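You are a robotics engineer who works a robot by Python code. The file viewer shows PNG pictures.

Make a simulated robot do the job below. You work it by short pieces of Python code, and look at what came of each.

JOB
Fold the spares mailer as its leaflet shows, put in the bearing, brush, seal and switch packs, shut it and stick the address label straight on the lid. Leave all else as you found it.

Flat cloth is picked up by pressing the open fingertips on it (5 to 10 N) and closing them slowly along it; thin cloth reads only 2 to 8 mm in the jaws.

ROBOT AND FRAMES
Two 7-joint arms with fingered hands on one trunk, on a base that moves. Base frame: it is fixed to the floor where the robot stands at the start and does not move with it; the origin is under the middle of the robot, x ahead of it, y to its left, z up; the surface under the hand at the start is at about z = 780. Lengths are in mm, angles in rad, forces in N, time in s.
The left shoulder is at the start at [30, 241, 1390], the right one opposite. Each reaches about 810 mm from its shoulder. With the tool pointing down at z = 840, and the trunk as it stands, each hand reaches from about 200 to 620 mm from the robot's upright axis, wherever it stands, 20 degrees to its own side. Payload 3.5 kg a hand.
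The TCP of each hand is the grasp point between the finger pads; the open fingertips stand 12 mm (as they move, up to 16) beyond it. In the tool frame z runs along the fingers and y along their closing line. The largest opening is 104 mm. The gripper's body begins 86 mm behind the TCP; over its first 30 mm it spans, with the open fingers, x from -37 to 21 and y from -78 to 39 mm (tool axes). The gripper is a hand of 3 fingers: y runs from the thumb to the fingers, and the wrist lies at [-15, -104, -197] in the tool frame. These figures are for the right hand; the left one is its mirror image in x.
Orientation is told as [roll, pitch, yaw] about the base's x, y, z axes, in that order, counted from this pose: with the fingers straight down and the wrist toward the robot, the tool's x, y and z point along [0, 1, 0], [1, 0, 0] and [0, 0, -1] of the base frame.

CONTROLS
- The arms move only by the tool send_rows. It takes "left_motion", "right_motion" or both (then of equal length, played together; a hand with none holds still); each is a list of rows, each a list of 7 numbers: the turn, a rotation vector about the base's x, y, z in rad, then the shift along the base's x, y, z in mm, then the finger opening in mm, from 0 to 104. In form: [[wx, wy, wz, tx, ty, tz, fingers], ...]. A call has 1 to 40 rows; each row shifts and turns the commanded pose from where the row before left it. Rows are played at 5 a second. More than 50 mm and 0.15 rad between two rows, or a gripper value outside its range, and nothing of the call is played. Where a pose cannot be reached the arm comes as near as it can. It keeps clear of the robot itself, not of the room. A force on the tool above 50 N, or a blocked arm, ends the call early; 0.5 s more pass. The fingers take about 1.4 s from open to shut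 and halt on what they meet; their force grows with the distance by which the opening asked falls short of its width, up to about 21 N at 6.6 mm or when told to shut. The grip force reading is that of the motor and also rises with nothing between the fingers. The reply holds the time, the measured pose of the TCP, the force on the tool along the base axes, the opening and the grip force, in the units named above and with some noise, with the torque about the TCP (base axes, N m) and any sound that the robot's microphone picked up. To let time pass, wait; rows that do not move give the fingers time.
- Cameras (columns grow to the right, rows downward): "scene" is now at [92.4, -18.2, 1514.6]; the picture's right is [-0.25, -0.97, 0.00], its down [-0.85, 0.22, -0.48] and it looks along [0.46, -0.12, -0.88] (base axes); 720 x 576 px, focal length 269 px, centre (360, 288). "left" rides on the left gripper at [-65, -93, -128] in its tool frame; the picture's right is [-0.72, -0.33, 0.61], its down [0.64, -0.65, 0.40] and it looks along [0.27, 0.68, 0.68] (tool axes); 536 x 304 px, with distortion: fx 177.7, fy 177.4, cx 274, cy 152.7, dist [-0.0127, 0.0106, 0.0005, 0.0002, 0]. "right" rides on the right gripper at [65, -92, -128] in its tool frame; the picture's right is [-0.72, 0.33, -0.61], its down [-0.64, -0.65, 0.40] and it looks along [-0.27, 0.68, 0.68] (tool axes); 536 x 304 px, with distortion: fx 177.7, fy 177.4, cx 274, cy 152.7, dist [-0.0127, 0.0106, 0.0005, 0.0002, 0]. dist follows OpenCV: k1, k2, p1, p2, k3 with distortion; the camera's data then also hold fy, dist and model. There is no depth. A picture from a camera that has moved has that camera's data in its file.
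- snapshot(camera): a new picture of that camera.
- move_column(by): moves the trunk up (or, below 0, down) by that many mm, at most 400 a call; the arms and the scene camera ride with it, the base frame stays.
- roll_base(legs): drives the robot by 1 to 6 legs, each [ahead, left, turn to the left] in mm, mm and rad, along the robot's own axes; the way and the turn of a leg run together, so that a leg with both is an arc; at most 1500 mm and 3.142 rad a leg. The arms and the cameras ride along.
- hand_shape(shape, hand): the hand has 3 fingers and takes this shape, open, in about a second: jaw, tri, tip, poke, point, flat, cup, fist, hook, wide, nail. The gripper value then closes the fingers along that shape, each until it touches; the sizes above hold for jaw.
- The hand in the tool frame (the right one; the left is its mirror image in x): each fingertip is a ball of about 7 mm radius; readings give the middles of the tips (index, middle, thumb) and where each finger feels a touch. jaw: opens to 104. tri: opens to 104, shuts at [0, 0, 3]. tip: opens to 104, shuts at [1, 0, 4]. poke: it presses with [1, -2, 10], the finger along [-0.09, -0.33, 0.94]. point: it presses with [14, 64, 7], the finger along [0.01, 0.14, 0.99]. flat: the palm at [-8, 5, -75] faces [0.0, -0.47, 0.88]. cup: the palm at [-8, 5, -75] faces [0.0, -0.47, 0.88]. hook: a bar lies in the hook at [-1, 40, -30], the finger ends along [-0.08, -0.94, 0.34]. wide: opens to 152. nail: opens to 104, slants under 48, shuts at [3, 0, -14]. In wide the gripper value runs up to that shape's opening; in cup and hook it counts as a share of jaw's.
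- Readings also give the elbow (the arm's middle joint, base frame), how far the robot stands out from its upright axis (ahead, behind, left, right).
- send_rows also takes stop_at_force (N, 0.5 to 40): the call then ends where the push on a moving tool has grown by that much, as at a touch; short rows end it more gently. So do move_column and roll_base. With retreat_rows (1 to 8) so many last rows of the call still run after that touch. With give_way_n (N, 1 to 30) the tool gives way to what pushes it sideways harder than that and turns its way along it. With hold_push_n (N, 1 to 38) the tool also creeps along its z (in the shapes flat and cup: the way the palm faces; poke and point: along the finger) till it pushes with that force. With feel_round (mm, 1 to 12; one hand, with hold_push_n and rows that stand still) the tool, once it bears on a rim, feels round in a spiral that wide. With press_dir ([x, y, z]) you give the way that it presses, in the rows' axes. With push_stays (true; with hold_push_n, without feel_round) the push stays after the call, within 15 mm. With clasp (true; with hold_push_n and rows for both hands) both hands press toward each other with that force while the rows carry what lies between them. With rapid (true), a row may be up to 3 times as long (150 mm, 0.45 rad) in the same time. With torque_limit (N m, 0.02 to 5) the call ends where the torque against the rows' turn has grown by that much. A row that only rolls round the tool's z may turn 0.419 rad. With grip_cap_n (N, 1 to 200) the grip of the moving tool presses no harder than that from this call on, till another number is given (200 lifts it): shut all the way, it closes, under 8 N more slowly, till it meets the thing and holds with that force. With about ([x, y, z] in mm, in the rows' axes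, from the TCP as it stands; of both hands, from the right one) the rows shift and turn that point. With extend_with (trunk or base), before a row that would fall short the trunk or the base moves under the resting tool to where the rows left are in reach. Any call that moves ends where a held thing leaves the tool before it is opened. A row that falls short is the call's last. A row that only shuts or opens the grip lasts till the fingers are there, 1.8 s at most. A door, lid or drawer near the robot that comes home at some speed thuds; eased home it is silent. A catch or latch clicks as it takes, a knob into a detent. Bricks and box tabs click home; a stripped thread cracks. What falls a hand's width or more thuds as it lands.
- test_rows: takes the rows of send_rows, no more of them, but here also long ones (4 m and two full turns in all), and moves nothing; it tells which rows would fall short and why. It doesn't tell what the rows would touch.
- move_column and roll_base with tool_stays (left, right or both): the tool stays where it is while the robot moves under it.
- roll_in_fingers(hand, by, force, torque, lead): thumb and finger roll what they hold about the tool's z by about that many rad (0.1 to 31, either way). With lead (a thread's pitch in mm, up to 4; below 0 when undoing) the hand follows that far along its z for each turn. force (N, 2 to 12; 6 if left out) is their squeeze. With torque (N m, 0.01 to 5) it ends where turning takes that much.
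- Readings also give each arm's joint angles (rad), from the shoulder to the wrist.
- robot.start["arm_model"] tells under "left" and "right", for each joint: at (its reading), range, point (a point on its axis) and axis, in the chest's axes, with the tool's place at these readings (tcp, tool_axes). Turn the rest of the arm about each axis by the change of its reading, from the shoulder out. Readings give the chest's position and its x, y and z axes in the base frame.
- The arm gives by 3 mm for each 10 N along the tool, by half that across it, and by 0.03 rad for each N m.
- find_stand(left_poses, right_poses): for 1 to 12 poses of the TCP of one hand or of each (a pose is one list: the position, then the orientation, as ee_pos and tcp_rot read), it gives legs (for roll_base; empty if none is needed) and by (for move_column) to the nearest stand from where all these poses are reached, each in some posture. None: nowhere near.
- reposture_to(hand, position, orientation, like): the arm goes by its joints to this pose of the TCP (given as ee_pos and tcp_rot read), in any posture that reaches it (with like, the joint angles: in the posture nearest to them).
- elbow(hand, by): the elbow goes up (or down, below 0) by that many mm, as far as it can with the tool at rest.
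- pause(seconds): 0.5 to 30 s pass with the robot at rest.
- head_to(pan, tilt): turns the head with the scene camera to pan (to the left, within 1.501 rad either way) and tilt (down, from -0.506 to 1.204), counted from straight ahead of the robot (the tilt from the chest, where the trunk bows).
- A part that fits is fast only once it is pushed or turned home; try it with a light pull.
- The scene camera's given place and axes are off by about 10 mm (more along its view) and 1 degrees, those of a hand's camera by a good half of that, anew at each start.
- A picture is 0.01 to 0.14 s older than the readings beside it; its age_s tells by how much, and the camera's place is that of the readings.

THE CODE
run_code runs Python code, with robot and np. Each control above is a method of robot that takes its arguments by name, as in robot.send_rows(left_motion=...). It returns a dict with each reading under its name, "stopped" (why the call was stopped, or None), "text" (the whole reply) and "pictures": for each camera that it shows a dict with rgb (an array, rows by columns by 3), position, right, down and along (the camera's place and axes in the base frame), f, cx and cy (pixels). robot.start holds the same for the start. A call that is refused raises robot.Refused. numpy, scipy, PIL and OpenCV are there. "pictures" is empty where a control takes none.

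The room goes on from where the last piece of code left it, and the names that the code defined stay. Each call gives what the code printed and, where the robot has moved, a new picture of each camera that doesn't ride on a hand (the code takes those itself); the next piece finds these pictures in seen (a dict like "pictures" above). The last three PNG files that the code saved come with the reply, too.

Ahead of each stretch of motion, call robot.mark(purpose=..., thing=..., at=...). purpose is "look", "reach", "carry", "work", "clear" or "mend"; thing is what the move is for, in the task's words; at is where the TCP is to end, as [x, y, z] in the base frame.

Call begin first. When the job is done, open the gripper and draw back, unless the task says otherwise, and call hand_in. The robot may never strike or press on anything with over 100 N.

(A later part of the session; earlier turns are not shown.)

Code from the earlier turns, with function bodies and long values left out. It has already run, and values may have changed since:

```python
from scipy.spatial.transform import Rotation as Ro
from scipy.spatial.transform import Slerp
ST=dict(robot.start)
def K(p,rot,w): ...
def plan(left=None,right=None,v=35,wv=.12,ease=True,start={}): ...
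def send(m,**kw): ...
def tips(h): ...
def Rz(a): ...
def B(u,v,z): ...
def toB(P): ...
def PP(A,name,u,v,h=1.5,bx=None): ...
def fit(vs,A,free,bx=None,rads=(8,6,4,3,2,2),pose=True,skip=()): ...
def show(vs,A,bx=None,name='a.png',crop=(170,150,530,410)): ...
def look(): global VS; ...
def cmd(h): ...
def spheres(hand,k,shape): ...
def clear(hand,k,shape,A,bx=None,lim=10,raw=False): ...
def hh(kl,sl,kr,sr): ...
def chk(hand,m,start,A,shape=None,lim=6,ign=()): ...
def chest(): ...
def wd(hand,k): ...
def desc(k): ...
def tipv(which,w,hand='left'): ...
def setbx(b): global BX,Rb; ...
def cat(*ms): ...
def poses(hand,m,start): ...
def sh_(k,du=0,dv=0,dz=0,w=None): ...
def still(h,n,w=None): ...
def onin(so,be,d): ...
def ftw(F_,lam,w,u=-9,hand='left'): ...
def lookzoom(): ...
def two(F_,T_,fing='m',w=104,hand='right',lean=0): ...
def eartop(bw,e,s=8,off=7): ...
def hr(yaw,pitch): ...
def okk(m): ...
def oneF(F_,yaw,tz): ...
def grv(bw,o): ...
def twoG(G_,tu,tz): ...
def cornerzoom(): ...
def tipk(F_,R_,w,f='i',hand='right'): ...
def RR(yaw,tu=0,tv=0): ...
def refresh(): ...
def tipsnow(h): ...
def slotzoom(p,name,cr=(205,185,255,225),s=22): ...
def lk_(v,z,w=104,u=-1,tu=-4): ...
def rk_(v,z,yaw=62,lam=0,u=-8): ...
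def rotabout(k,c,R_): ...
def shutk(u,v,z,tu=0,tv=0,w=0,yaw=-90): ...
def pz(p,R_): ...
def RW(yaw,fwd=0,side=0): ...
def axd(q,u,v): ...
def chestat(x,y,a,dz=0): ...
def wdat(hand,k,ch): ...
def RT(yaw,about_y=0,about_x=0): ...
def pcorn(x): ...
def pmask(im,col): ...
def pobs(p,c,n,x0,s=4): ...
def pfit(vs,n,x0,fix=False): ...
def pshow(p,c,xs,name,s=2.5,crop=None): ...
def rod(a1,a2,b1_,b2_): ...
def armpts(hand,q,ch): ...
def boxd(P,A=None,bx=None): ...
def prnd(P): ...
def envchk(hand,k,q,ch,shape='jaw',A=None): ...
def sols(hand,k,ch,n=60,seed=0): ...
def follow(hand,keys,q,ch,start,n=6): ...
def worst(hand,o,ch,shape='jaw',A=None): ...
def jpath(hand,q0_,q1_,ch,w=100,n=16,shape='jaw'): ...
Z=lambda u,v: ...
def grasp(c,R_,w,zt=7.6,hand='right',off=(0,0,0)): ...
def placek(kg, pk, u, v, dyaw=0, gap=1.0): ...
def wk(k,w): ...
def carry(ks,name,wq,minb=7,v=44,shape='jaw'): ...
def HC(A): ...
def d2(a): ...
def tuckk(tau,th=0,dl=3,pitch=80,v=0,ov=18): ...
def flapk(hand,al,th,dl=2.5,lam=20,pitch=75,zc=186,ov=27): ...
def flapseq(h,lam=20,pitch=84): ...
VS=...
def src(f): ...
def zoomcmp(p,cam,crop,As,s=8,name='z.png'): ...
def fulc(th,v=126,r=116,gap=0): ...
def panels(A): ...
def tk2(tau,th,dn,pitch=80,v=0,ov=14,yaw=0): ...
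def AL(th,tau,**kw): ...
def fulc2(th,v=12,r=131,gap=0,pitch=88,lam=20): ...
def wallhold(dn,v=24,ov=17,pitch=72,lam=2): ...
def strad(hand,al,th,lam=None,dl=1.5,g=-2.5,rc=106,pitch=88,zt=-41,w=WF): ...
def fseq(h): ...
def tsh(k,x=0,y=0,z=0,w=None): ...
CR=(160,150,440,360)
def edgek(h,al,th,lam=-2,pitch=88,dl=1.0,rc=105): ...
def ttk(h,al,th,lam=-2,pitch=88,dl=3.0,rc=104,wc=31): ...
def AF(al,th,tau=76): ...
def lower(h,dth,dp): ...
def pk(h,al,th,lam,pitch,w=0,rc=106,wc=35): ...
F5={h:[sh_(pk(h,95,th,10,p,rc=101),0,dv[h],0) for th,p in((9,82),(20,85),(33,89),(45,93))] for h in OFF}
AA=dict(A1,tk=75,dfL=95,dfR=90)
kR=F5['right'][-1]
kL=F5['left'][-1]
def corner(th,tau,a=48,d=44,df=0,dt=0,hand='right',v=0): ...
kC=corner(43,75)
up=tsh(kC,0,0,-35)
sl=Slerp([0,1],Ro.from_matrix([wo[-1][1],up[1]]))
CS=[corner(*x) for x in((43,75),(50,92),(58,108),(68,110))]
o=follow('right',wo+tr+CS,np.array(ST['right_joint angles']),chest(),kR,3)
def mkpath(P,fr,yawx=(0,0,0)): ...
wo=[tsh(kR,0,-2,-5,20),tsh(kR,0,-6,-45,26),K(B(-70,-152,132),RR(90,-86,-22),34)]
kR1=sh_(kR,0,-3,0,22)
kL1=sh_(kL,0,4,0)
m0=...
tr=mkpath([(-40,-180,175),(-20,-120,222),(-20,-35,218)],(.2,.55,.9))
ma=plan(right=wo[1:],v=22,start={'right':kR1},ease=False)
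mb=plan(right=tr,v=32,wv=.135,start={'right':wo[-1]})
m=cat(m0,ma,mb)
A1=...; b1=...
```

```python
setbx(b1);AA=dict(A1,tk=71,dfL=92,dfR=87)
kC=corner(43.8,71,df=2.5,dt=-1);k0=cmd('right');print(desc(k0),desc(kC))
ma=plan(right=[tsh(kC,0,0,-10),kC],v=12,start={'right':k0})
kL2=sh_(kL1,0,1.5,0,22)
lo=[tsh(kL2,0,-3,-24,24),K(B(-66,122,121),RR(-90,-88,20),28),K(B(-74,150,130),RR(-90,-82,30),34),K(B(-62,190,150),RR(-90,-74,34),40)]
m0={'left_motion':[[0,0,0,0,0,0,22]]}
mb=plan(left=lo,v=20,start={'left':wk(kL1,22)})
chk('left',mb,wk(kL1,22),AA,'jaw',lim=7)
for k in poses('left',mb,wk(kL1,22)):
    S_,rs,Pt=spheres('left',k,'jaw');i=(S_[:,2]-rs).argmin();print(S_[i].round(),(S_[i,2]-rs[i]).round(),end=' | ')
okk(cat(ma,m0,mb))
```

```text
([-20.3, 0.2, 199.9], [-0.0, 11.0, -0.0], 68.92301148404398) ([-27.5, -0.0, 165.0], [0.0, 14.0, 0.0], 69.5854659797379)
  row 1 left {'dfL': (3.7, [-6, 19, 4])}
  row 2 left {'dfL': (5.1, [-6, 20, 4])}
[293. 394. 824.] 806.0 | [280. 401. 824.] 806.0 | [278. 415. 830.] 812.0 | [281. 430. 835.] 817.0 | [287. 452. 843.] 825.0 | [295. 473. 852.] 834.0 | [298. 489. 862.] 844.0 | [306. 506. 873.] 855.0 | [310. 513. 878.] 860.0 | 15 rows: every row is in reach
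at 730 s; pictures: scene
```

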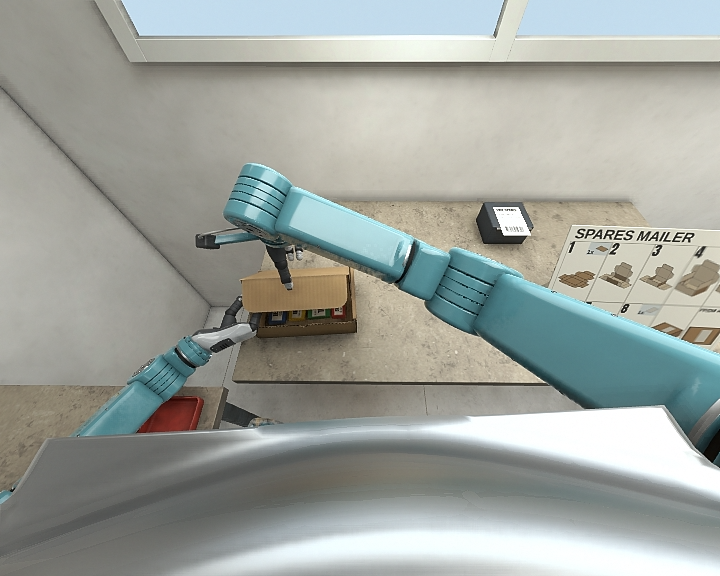

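```python
lo=[tsh(kL2,0,0,-26,24),K(B(-70,119,121),RR(-90,-88,20),28),K(B(-77,148,130),RR(-90,-82,30),34),K(B(-62,190,150),RR(-90,-74,34),40)]
mb=plan(left=lo,v=20,start={'left':wk(kL1,22)});chk('left',mb,wk(kL1,22),AA,'jaw',lim=6)
if okk(cat(ma,m0,mb)):
    robot.mark(purpose='reach',thing='mailer lid and tuck flap',at=kC[0].tolist())
    send(ma)
    if ST.get('stopped') is None:
        robot.mark(purpose='clear',thing='mailer dust flap',at=lo[-1][0].tolist())
        send(cat(m0,mb))
    look();A1,b1=fit(VS,dict(AA,dfL=88,dfR=88),['lid','tk','dfL','dfR'],rads=(10,8,6,4,3,2,2));show(VS,A1,b1,crop=CR)
```

```text
15 rows: every row is in reach
t 730.9 stopped: None
  left [417.7, 257.0, 902.8] [1.629, 0.013, -1.754] F [-0.9, 1.6, 2.6] T [0.01, -0.05, -0.01] w 0.2 g 13.8
  right [410.8, 150.6, 947.0] [0.002, 0.246, -0.022] F [0.8, -0.5, -0.2] T [0.01, -0.03, 0.03] w 68.7 g 0.0
  > left_touch: [[-4.6, 0.5, 2.8], [11.8, 1.5, 2.7], [-0.4, -1.7, 3.2]]
  > right_touch: [-, [-14.8, 41.6, 11.6], -]
  > right joints allow a turn about the tool's z of: [0.524, -1.92]
t 734.2 stopped: None
  left [381.3, 341.3, 931.1] [1.343, -0.156, -2.164] F [-0.2, 0.0, 0.0] T [-0.01, 0.0, 0.0] w 39.2 g 0.1
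  right [410.8, 150.3, 946.6] [0.002, 0.246, -0.024] F [1.1, -0.5, 1.9] T [0.0, -0.06, 0.01] w 69.2 g 0.1
  > right_touch: [-, [-12.4, 42.3, 11.5], -]
  > left joints allow a turn about the tool's z of: [1.396, -2.967]
fit [436.3 150.2 781. ] -0.0213 {'lid': 44.7, 'tk': 72.3, 'dfL': 100.4, 'dfR': 91.7} [304, 87, 271] 0.66
at 734 s; pictures: scene, left.png, right.png, scene.png
```

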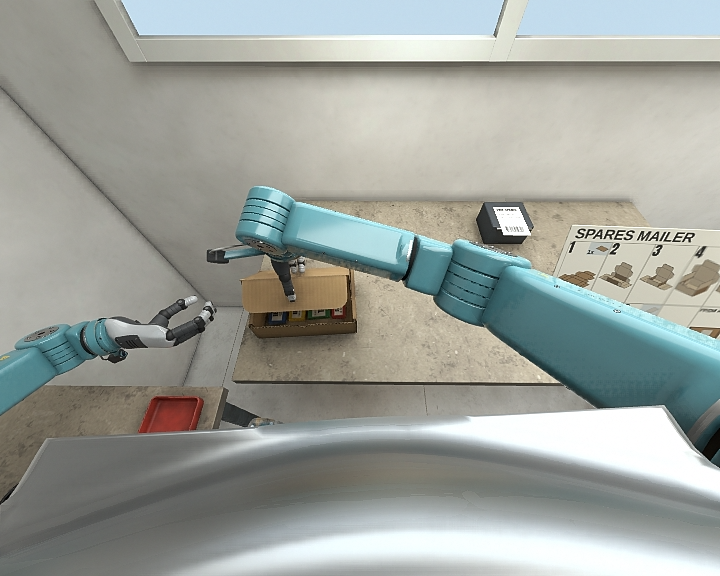

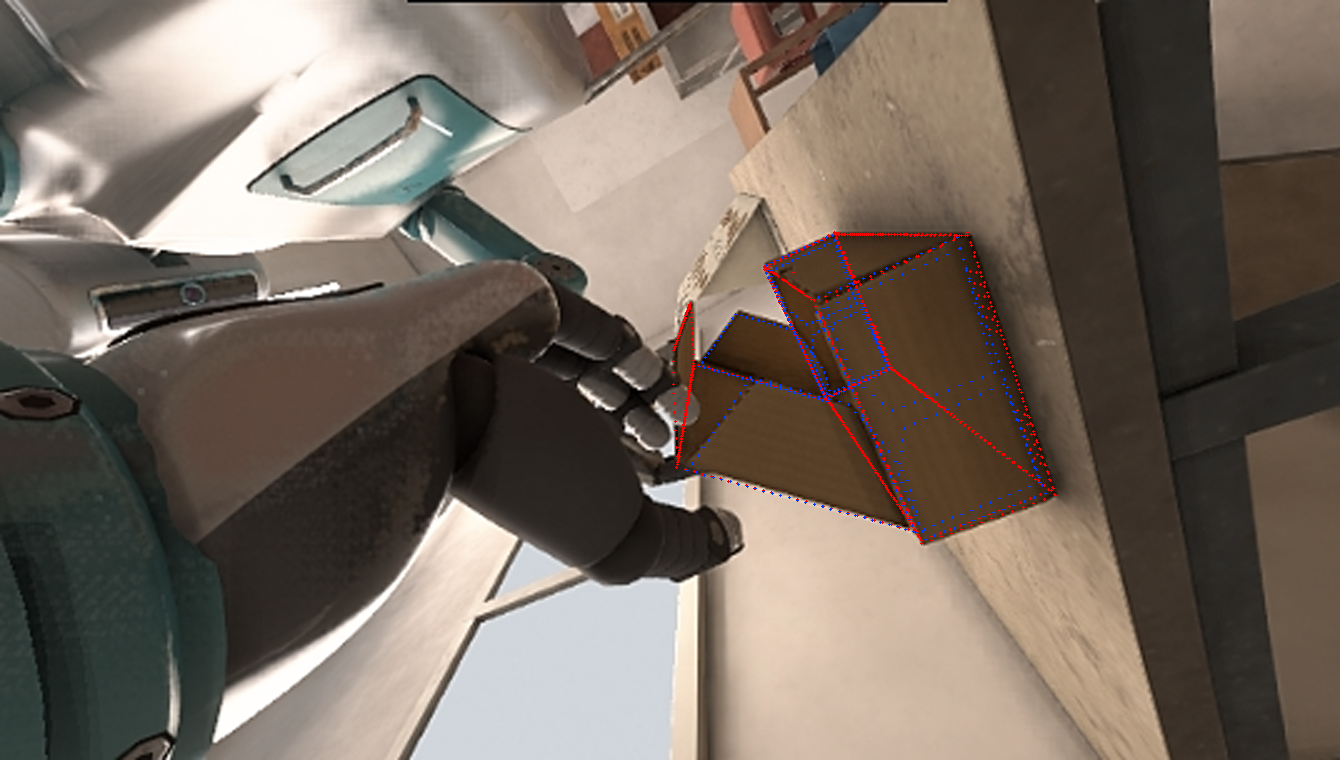

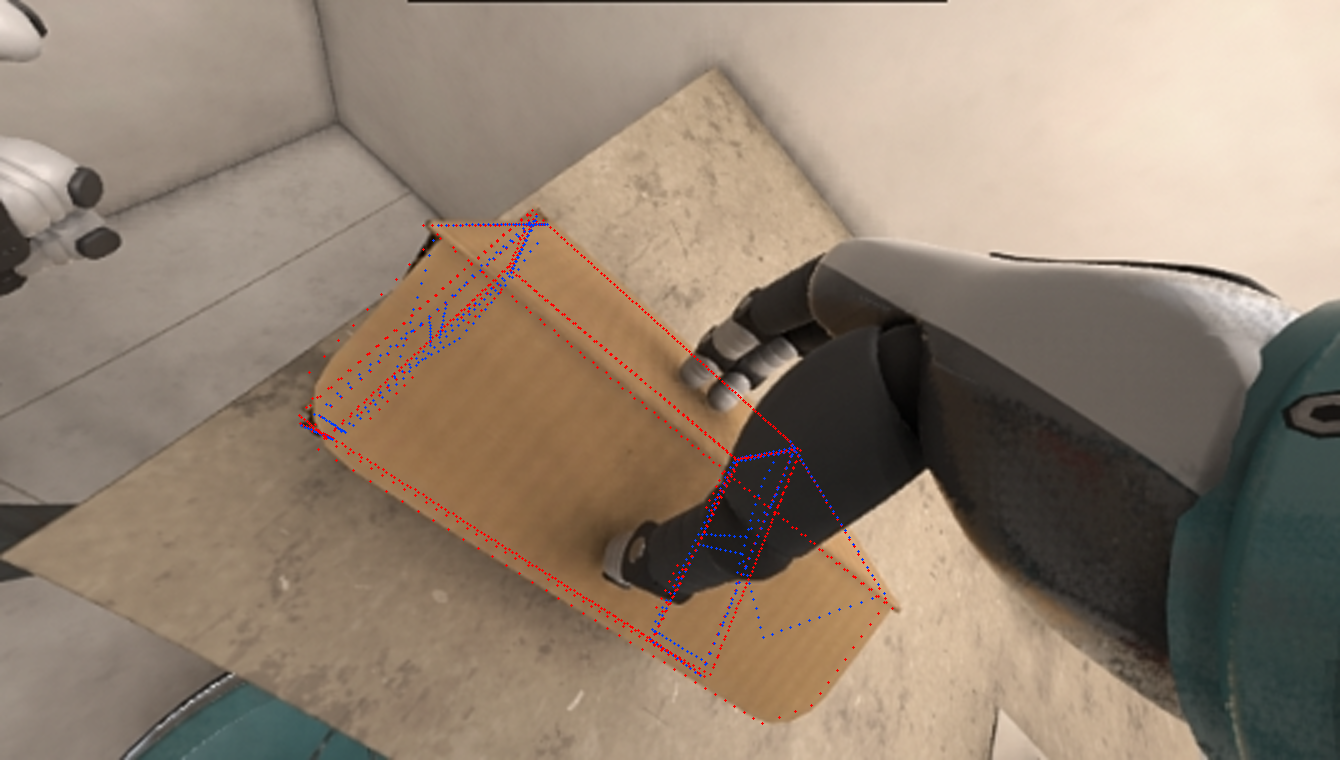

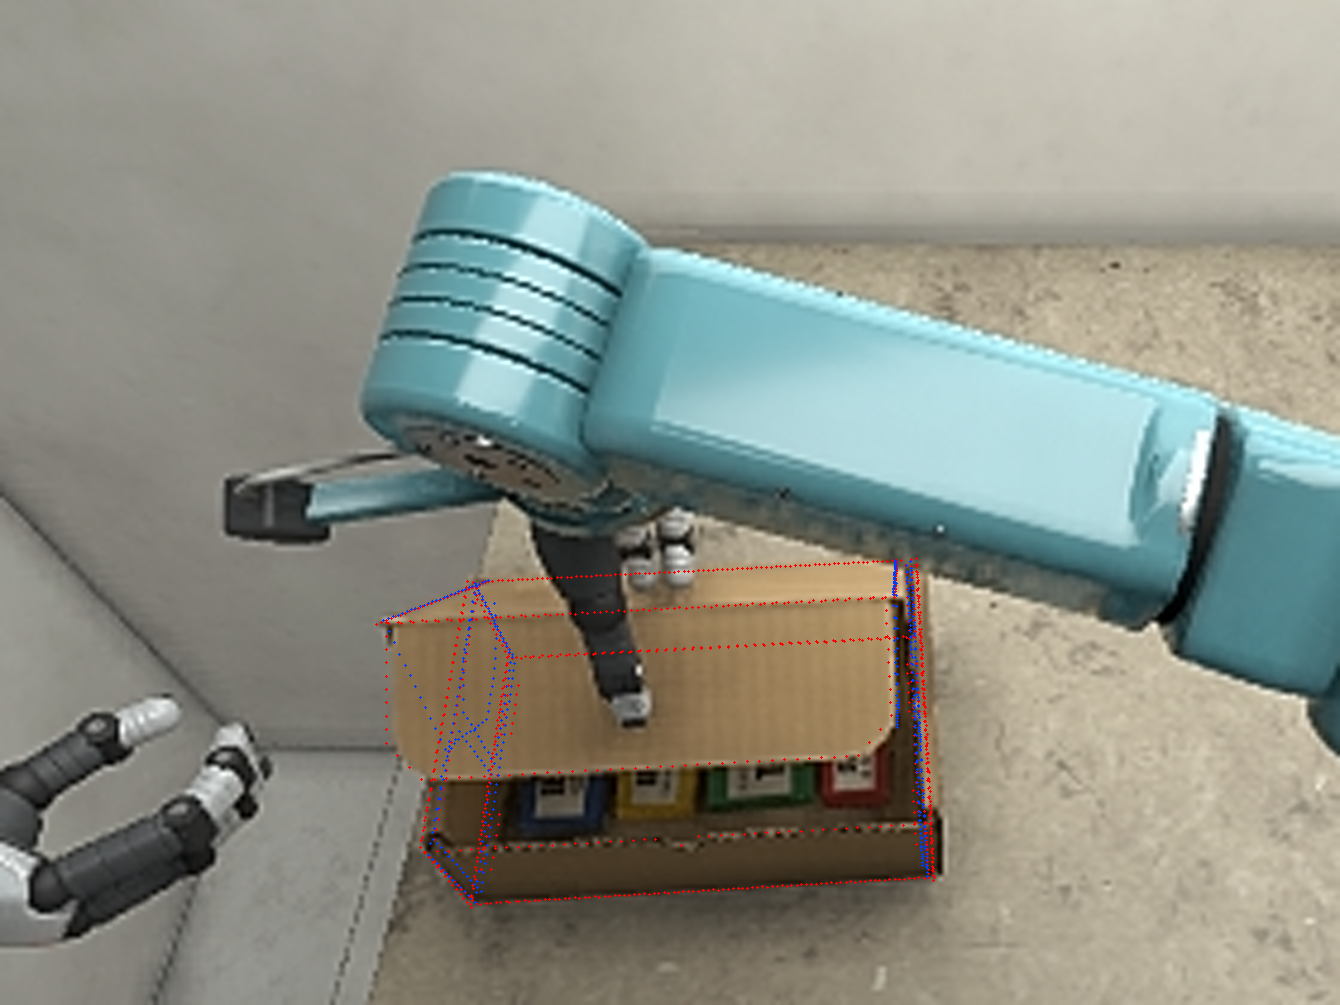

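```python
def quant(m,h,w0,step=3.2):
    rows=m[h+'_motion'];wl=rows[-1][6];cur=w0
    for i,r in enumerate(rows):
        nxt=rows[min(i+1,len(rows)-1)][6];tgt=(r[6]+nxt)/2
        if abs(tgt-cur)>=step and (abs(wl-tgt)>=step): cur=tgt
        elif abs(tgt-cur)>=step or i==len(rows)-1: cur=wl if abs(wl-cur)>=3 else cur
        r[6]=float(cur)
    return m
setbx(dict(c=np.array([437.3,150.2,781.]),yaw=-0.02));AA=dict(A1,tk=72,dfL=88,dfR=88)
cA=[corner(46.5,82,df=2.5,dt=.5),corner(50,93,df=3,dt=1.2)]
print([desc(k) for k in cA])
m=quant(plan(right=cA,v=8,wv=.08,start={'right':kC},ease=False),'right',kC[2]);print([round(r[6],1) for r in m['right_motion']])
if okk(m):
    robot.mark(purpose='work',thing='mailer tuck flap',at=cA[-1][0].tolist())
    send(m);print(ST['right_fingertips'])
    look();A1,b1=fit(VS,AF(88,50,92),['lid','tk'],rads=(10,8,6,4,3,2,2));show(VS,A1,b1,crop=CR)
```

```text
[([-30.0, 0.0, 155.4], [0.0, 6.0, 0.0], 64.32031811256961), ([-32.3, 0.0, 144.8], [0.0, -3.0, 0.0], 58.38707087976195)]
[65.6, 65.6, 58.4, 58.4]
4 rows: every row is in reach
t 735.5 stopped: None
  left [381.4, 341.1, 931.0] [1.345, -0.155, -2.164] F [1.3, 0.1, -0.7] T [-0.03, 0.04, -0.02] w 39.2 g 0.0
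  right [406.3, 150.3, 927.2] [0.009, -0.06, -0.02] F [1.1, 0.5, 3.5] T [0.0, -0.06, 0.05] w 56.2 g 3.5
  > right_touch: [[6.1, 31.4, 7.7], [-12.7, 35.1, 11.1], [-0.1, -29.3, 6.7]]
  > right joints allow a turn about the tool's z of: [0.698, -2.443]
[[5.8, 36.1, 4.1], [-11.1, 37.1, 4.5], [0.8, -35.4, 3.6]]
fit [435.95 148.85 781.  ] -0.0218 {'lid': 51.6, 'tk': 95.2} [305, 250, 80] 0.62
at 736 s; pictures: scene, left.png, right.png, scene.png
```

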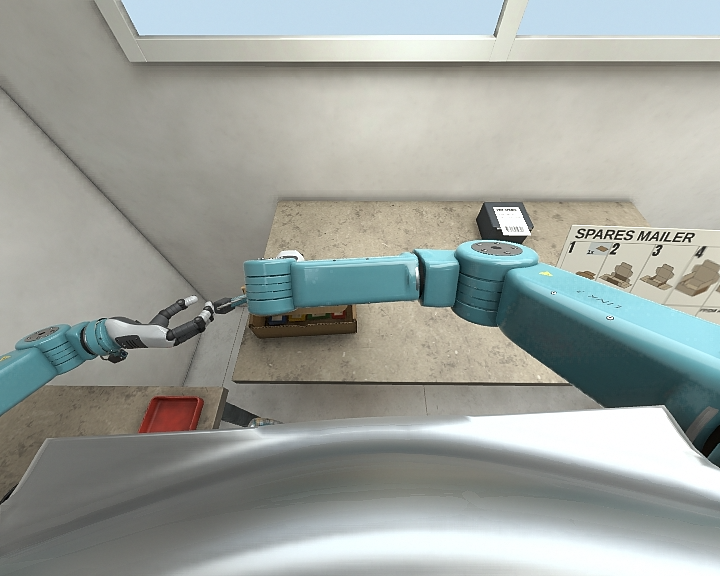

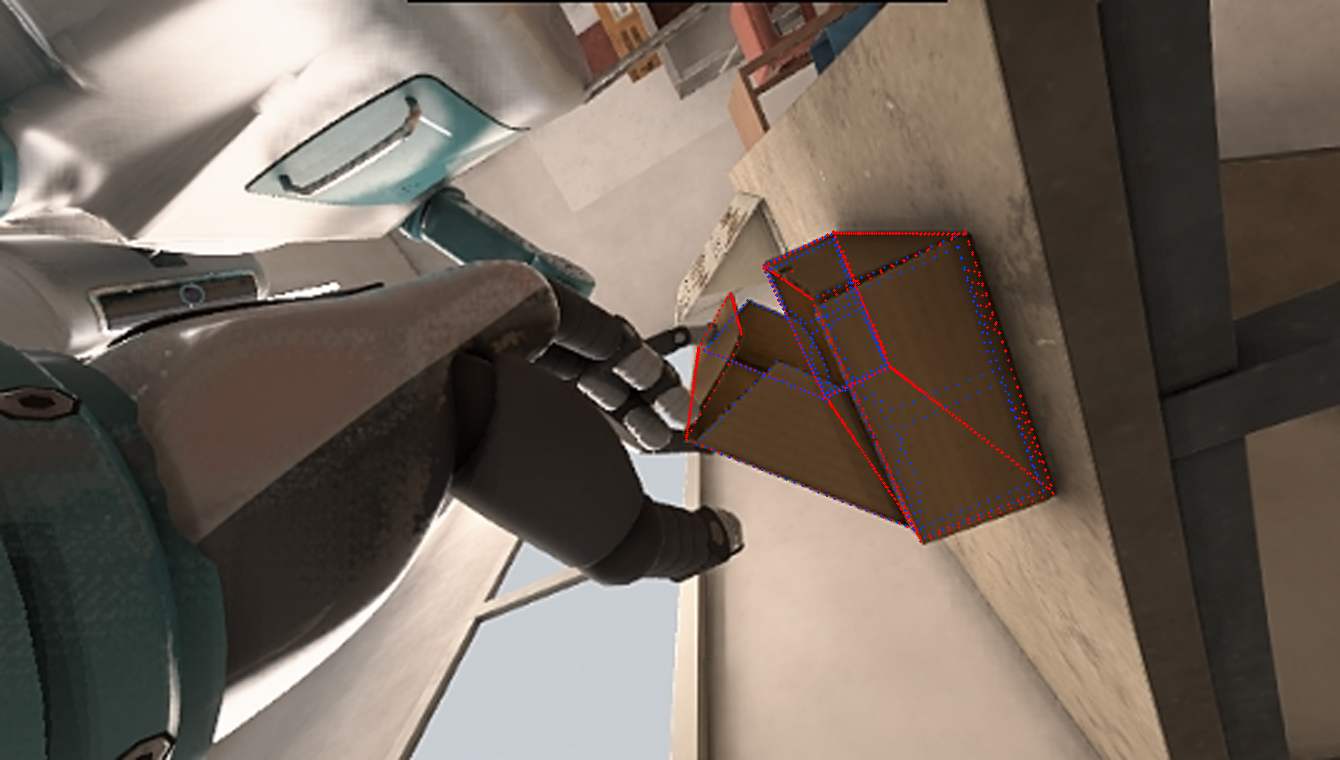

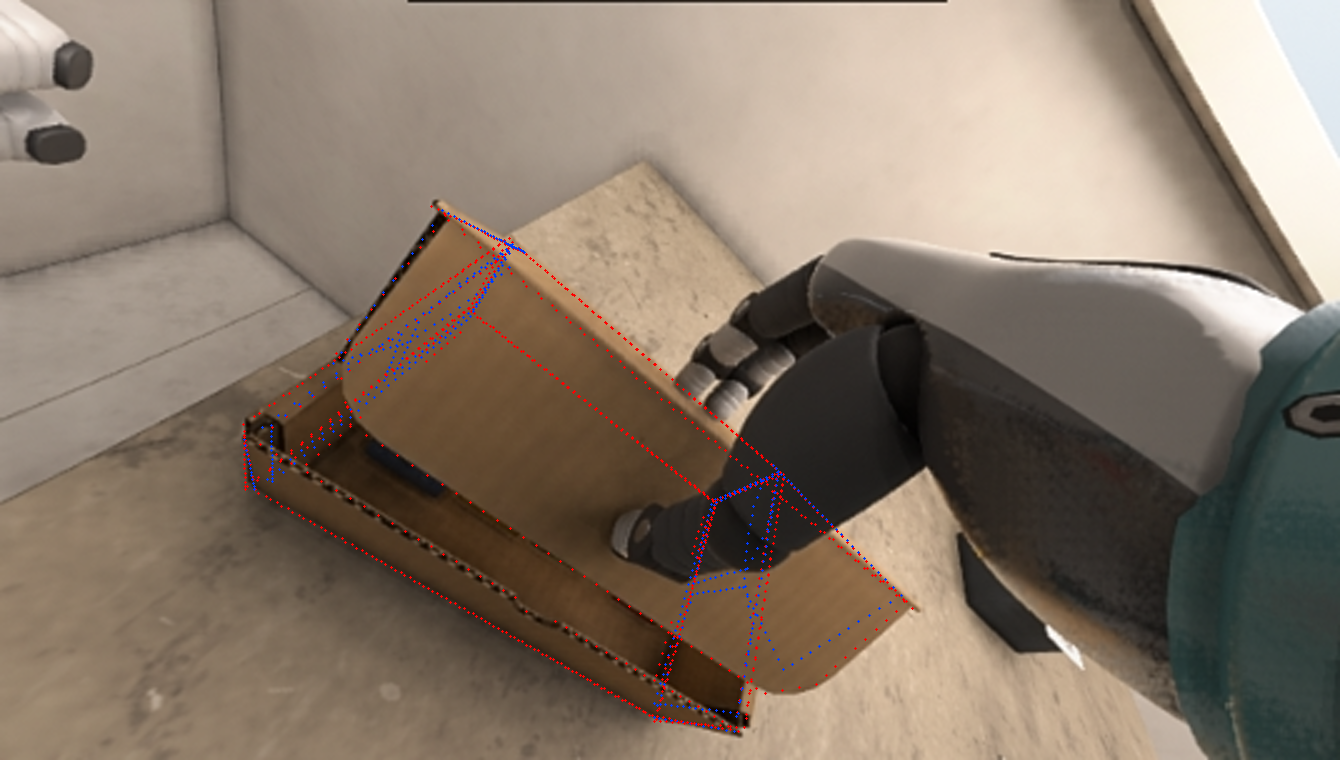

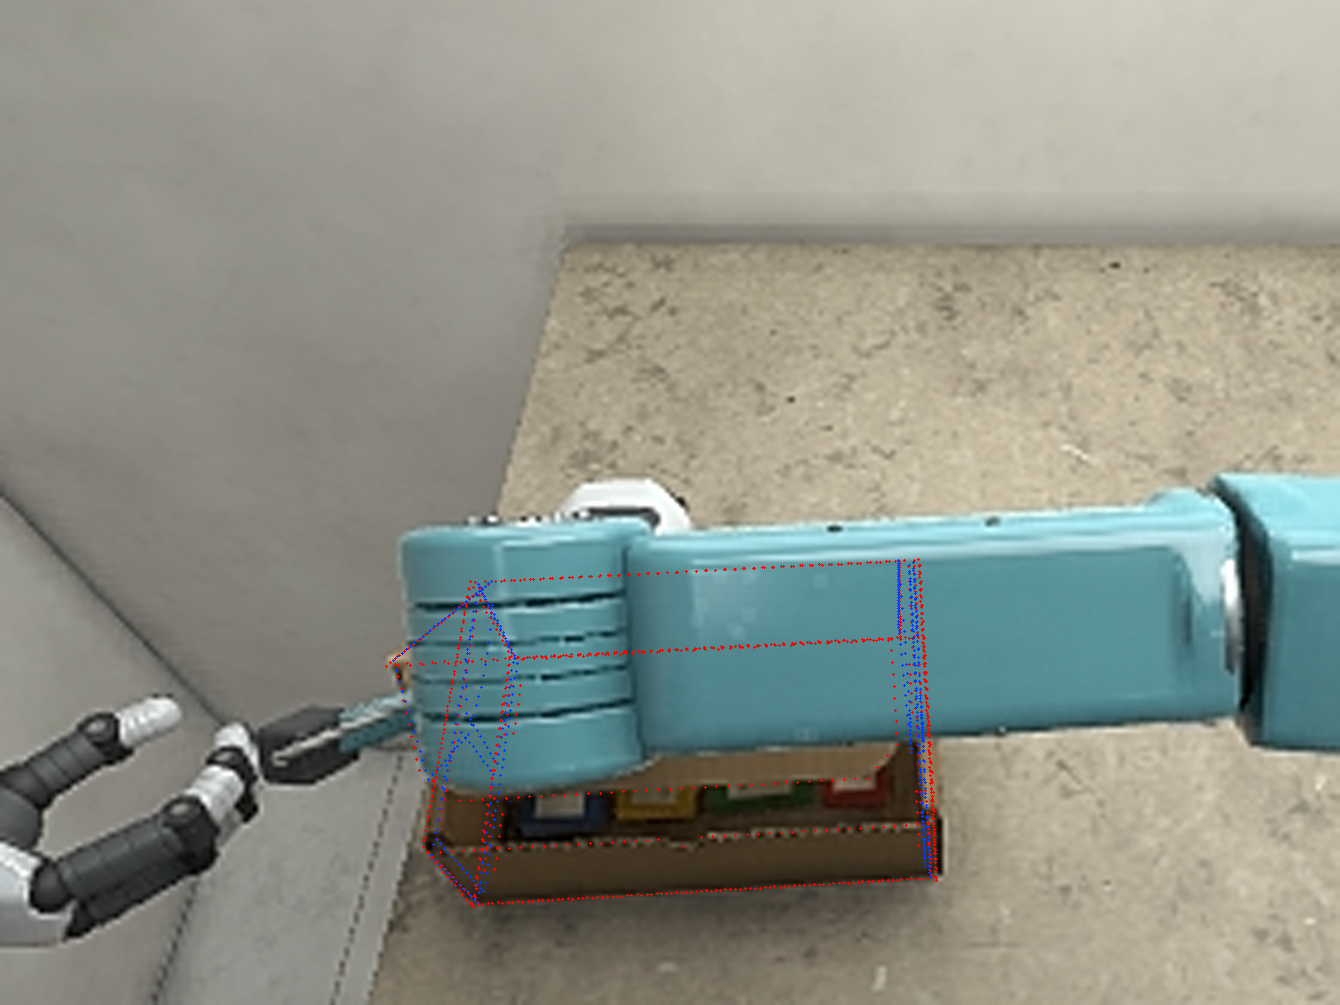

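```python
setbx(dict(c=np.array([436.5,149.8,781.]),yaw=-0.021))
cB=[corner(54,103,df=3,dt=1.3),corner(58,109,df=3,dt=1.5),corner(63,109,df=3,dt=1.5),corner(68.5,109,df=3,dt=1.5)]
print([desc(k) for k in cB]);print(clear('right',cB[-1],'jaw',AF(88,68.5,109),lim=20))
for th in(60,63,66,68.5): print(th,toB(PP(AF(88,th,109),'tk',365,0,0)).round(1))
m=quant(plan(right=cB,v=6,wv=.06,start={'right':cA[-1]},ease=False),'right',cA[-1][2]);print([round(r[6],1) for r in m['right_motion']])
if okk(m):
    robot.mark(purpose='work',thing='mailer tuck flap',at=cB[-1][0].tolist())
    send(m,stop_at_force=8);print(ST['right_fingertips'])
    look();A1,b1=fit(VS,AF(88,68,108),['lid','tk'],rads=(10,8,6,4,3,2,2));show(VS,A1,b1,crop=CR)
```

```text
[([-34.0, -0.0, 134.5], [0.0, -12.0, -0.0], 53.04772655111218), ([-35.8, 0.0, 125.5], [-0.0, -19.0, 0.0], 49.46983415617807), ([-39.9, -0.0, 115.3], [0.0, -24.0, -0.0], 49.46983415617808), ([-43.2, -0.0, 103.8], [0.0, -29.0, -0.0], 49.46983415617807)]
{'fw': (8.2, [0, -33, 3]), 'lid': (-3.5, [-11, 32, 4]), 'tk': (-2.0, [0, -33, 3])}
60 [-65.6  -0.   84.8]
63 [-65.9   0.   77.2]
66 [-65.9   0.   69.7]
68.5 [-65.5   0.   63.4]
[58.4, 53.5, 53.5, 49.5, 49.5, 49.5, 49.5, 49.5, 49.5]
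9 rows: every row is in reach
t 738.0 stopped: None
  left [381.2, 341.2, 931.2] [1.345, -0.155, -2.164] F [0.9, 0.1, -0.3] T [0.0, 0.03, -0.03] w 39.2 g 0.1
  right [391.9, 152.3, 886.0] [0.003, -0.513, -0.018] F [-0.7, 0.6, 1.7] T [0.0, 0.0, 0.0] w 50.0 g 2.1
  > right_touch: [[5.9, 26.8, 8.0], [-11.1, 26.9, 8.6], [-1.1, -28.8, 6.3]]
  > right joints allow a turn about the tool's z of: [0.175, -1.92]
[[6.6, 31.2, 4.0], [-11.6, 32.0, 3.9], [-1.3, -33.1, 3.1]]
fit [436.51 149.7  781.  ] -0.0206 {'lid': 70.5, 'tk': 102.9} [261, 153, 260] 0.6
at 738 s; pictures: scene, left.png, right.png, scene.png
```

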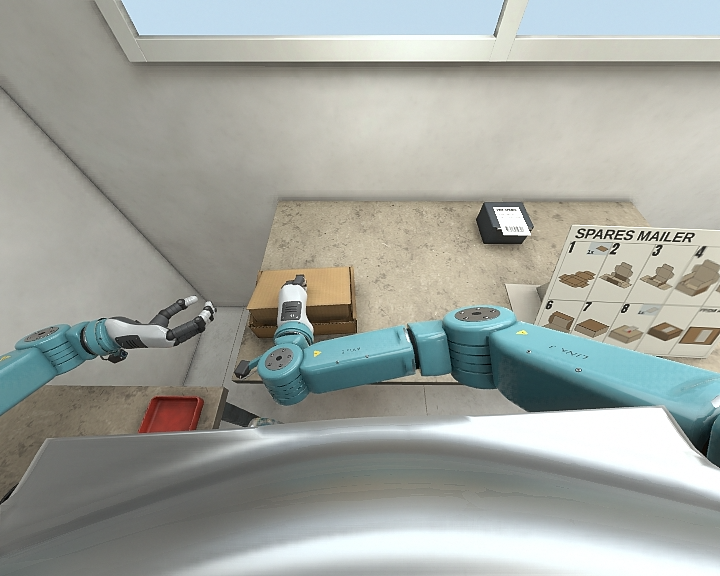

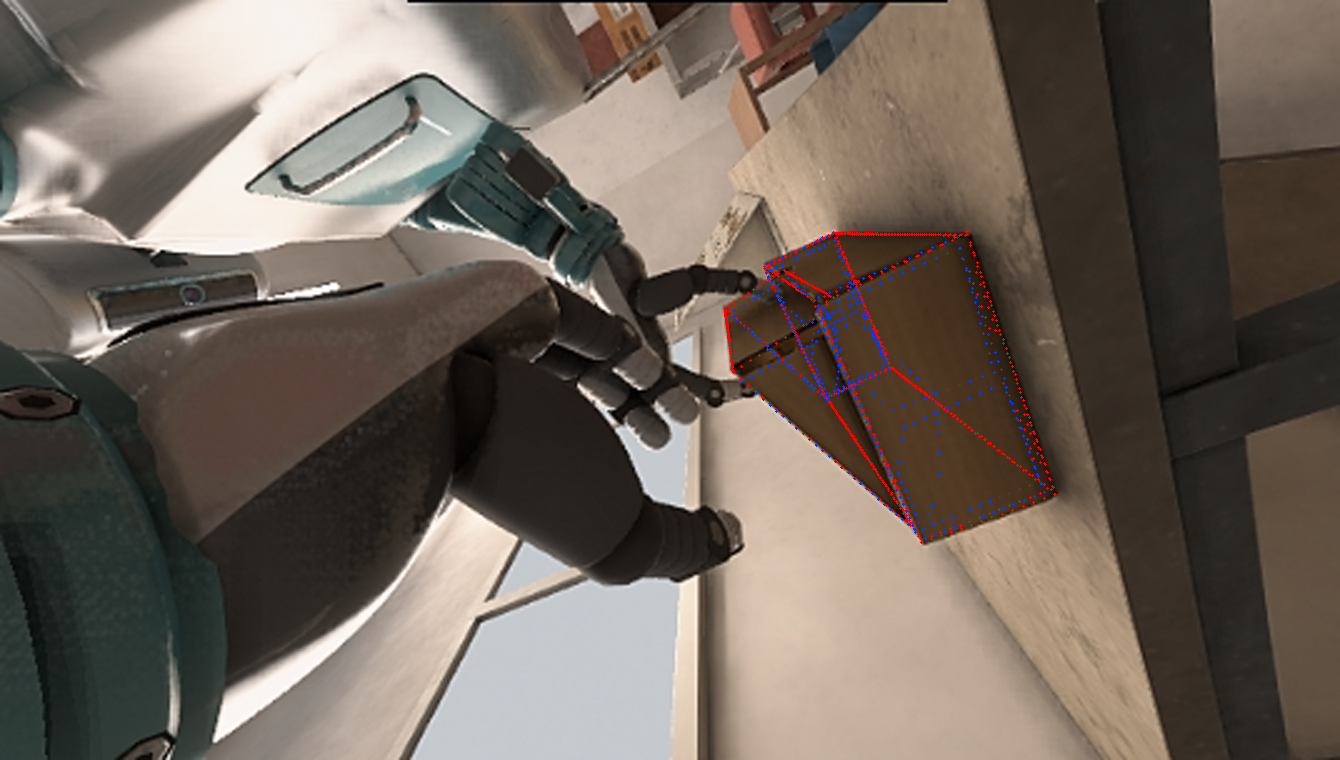

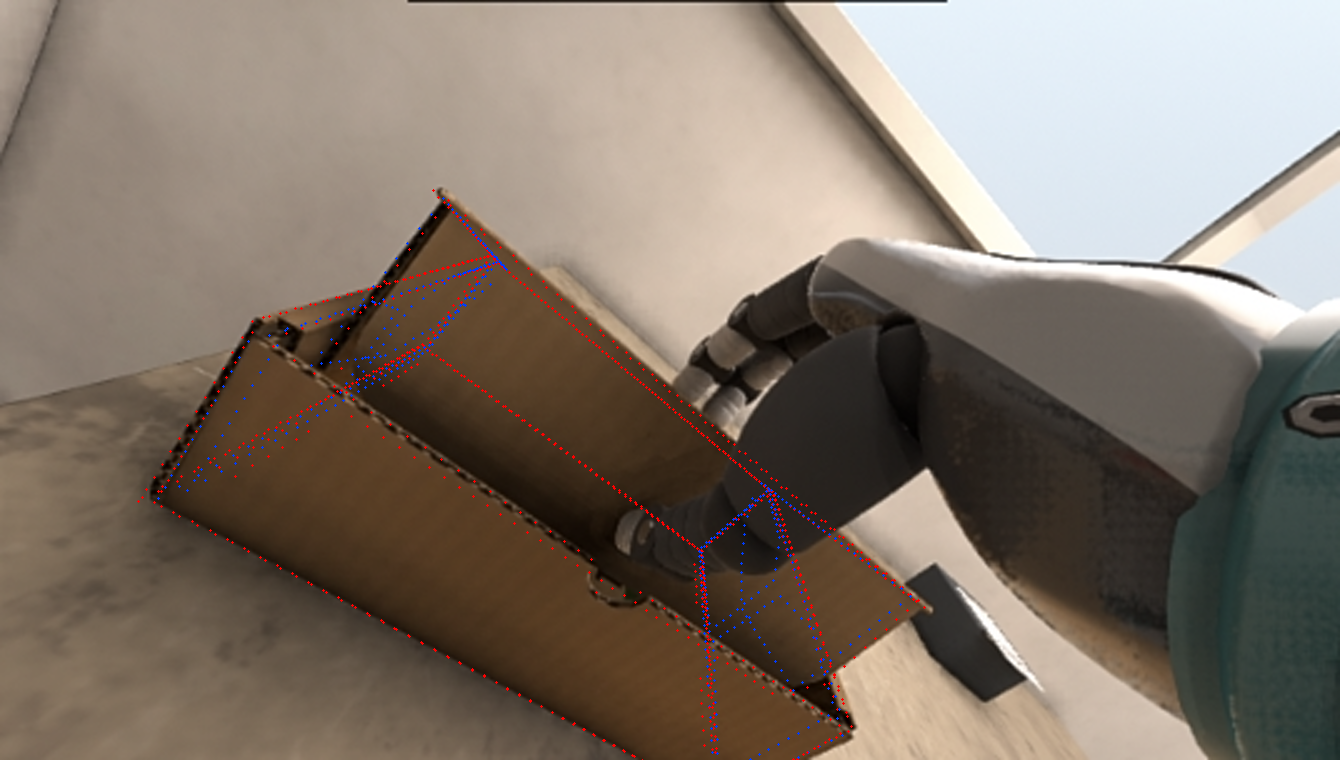

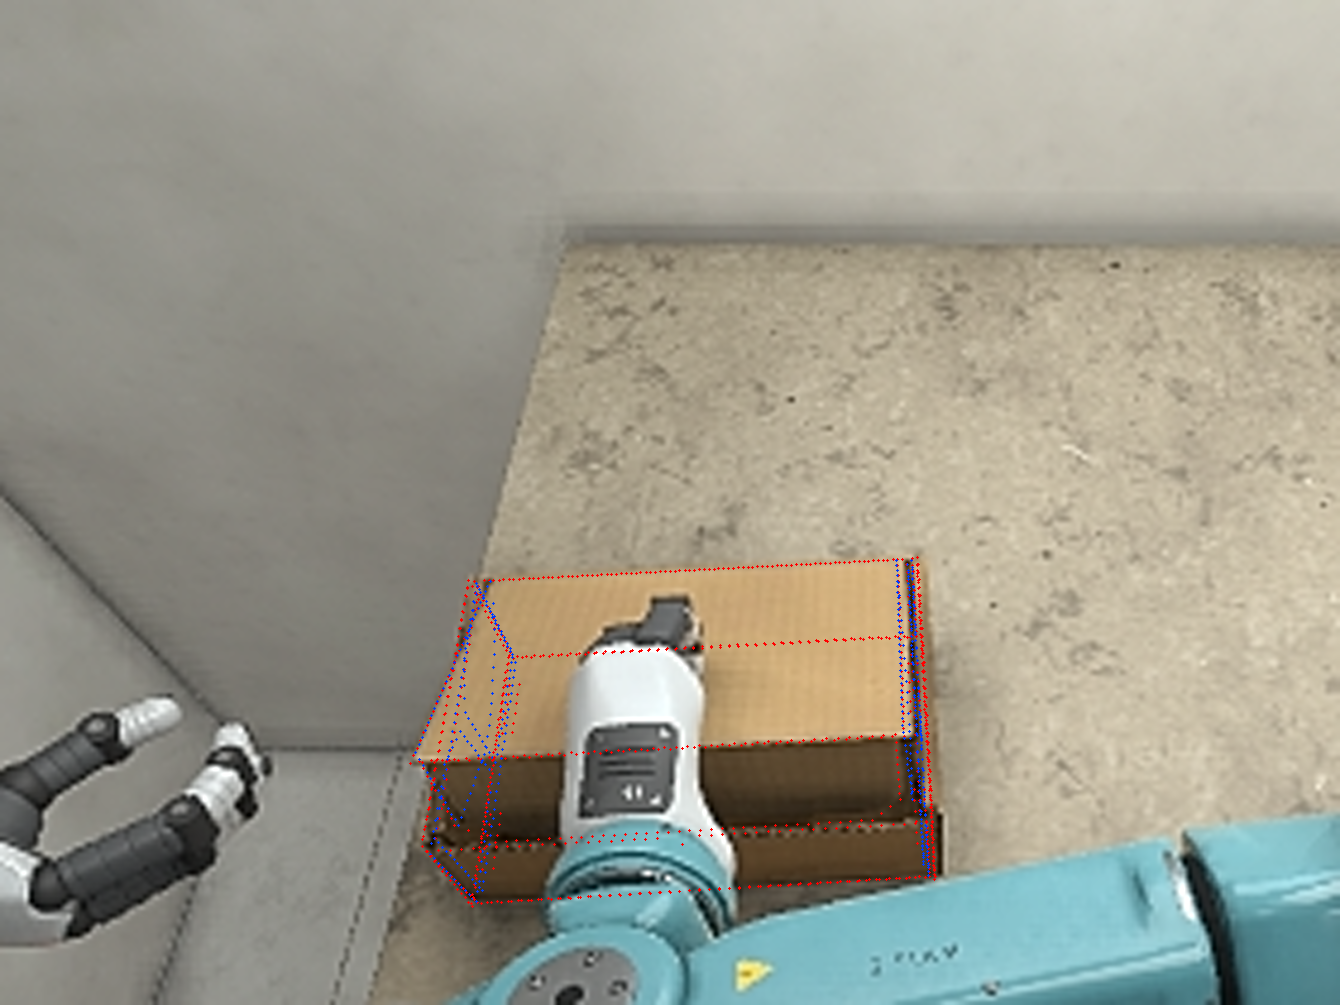

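```python
setbx(b1);WC=cB[-1][2]
def lidk(th,tu,df,a=48,w=WC,v=0):
    H=HC(AA);F=H+(149.8-a)*d2(90+th)+(8.9-df)*d2(th);R_=RR(0,tu);t=tipv('i',w,'right');t[0]=0
    return K(B(F[0],v,F[1])-R_@t,R_,w)
print(desc(cB[-1]),desc(lidk(68.5,-29,3)))
cC=[lidk(72,-16,3),lidk(78,-5,3),lidk(84,3,3),lidk(90,8,3.5),lidk(93,9,8)]
for k,th,t in zip(cC,(72,78,84,90,92),(99,94,90,86,85)): print(desc(k),clear('right',k,'jaw',AF(88,th,t),lim=14))
m=plan(right=cC,v=6,wv=.09,start={'right':cB[-1]},ease=False)
if okk(m):
    robot.mark(purpose='work',thing='mailer lid',at=cC[-2][0].tolist())
    r=send(m,stop_at_force=9);print(ST['right_fingertips'],toB(tips('right')).round(1))
    look();A1,b1=fit(VS,AF(88,90,87),['lid'],rads=(8,6,4,3,2,2));show(VS,A1,b1,crop=CR)
```

```text
([-43.3, 0.1, 103.8], [0.0, -29.0, -0.0], 49.46983415617807) ([-43.8, -0.0, 104.9], [0.0, -29.0, -0.0], 49.46983415617807)
([-48.3, -0.0, 106.1], [-0.0, -16.0, -0.0], 49.46983415617807) {'fw': (12.7, [0, -33, 3]), 'lid': (-3.0, [-11, 32, 4]), 'tk': (1.0, [0, -33, 3])}
([-52.1, -0.0, 102.0], [0.0, -5.0, -0.0], 49.46983415617807) {'lid': (-3.1, [-11, 32, 4]), 'tk': (5.2, [0, -33, 3])}
([-53.9, 0.0, 96.0], [0.0, 3.0, 0.0], 49.46983415617807) {'lid': (-3.1, [-11, 32, 4]), 'tk': (7.3, [0, -33, 3])}
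([-54.5, -0.0, 87.7], [0.0, 8.0, 0.0], 49.46983415617807) {'fw': (9.7, [0, -33, 3]), 'lid': (-3.6, [-11, 32, 4]), 'tk': (12.5, [0, -33, 3])}
([-54.3, 0.0, 78.4], [-0.0, 9.0, -0.0], 49.46983415617807) {'fw': (3.8, [0, -33, 3]), 'lid': (-7.6, [6, 32, 4]), 'tk': (10.0, [0, -33, 3])}
10 rows: every row is in reach
t 739.9 stopped: stopped in row 8 (right hand): the held thing left the tool; the commanded pose is now the measured one
  left [381.3, 341.1, 931.2] [1.345, -0.155, -2.164] F [0.0, -0.8, 0.7] T [0.01, 0.02, -0.03] w 39.2 g 0.0
  right [384.1, 150.0, 879.8] [0.0, -0.042, -0.017] F [-0.2, 0.2, -0.1] T [0.0, -0.02, 0.04] w 48.5 g 0.0
  > right joints allow a turn about the tool's z of: [0.349, -2.443]
  > stopped in row 8 (right hand): the held thing left the tool; the commanded pose is now the measured one
[[5.6, 30.6, 4.0], [-11.5, 31.0, 4.1], [-0.1, -31.9, 3.4]] [[-21.7   4.9  96.1]
 [-21.2 -12.2  96. ]
 [-84.1  -1.   94.1]]
fit [437.34 150.97 781.  ] -0.0214 {'lid': 96.5} [240, 248, 108] 0.63
at 740 s; pictures: scene, left.png, right.png, scene.png
```

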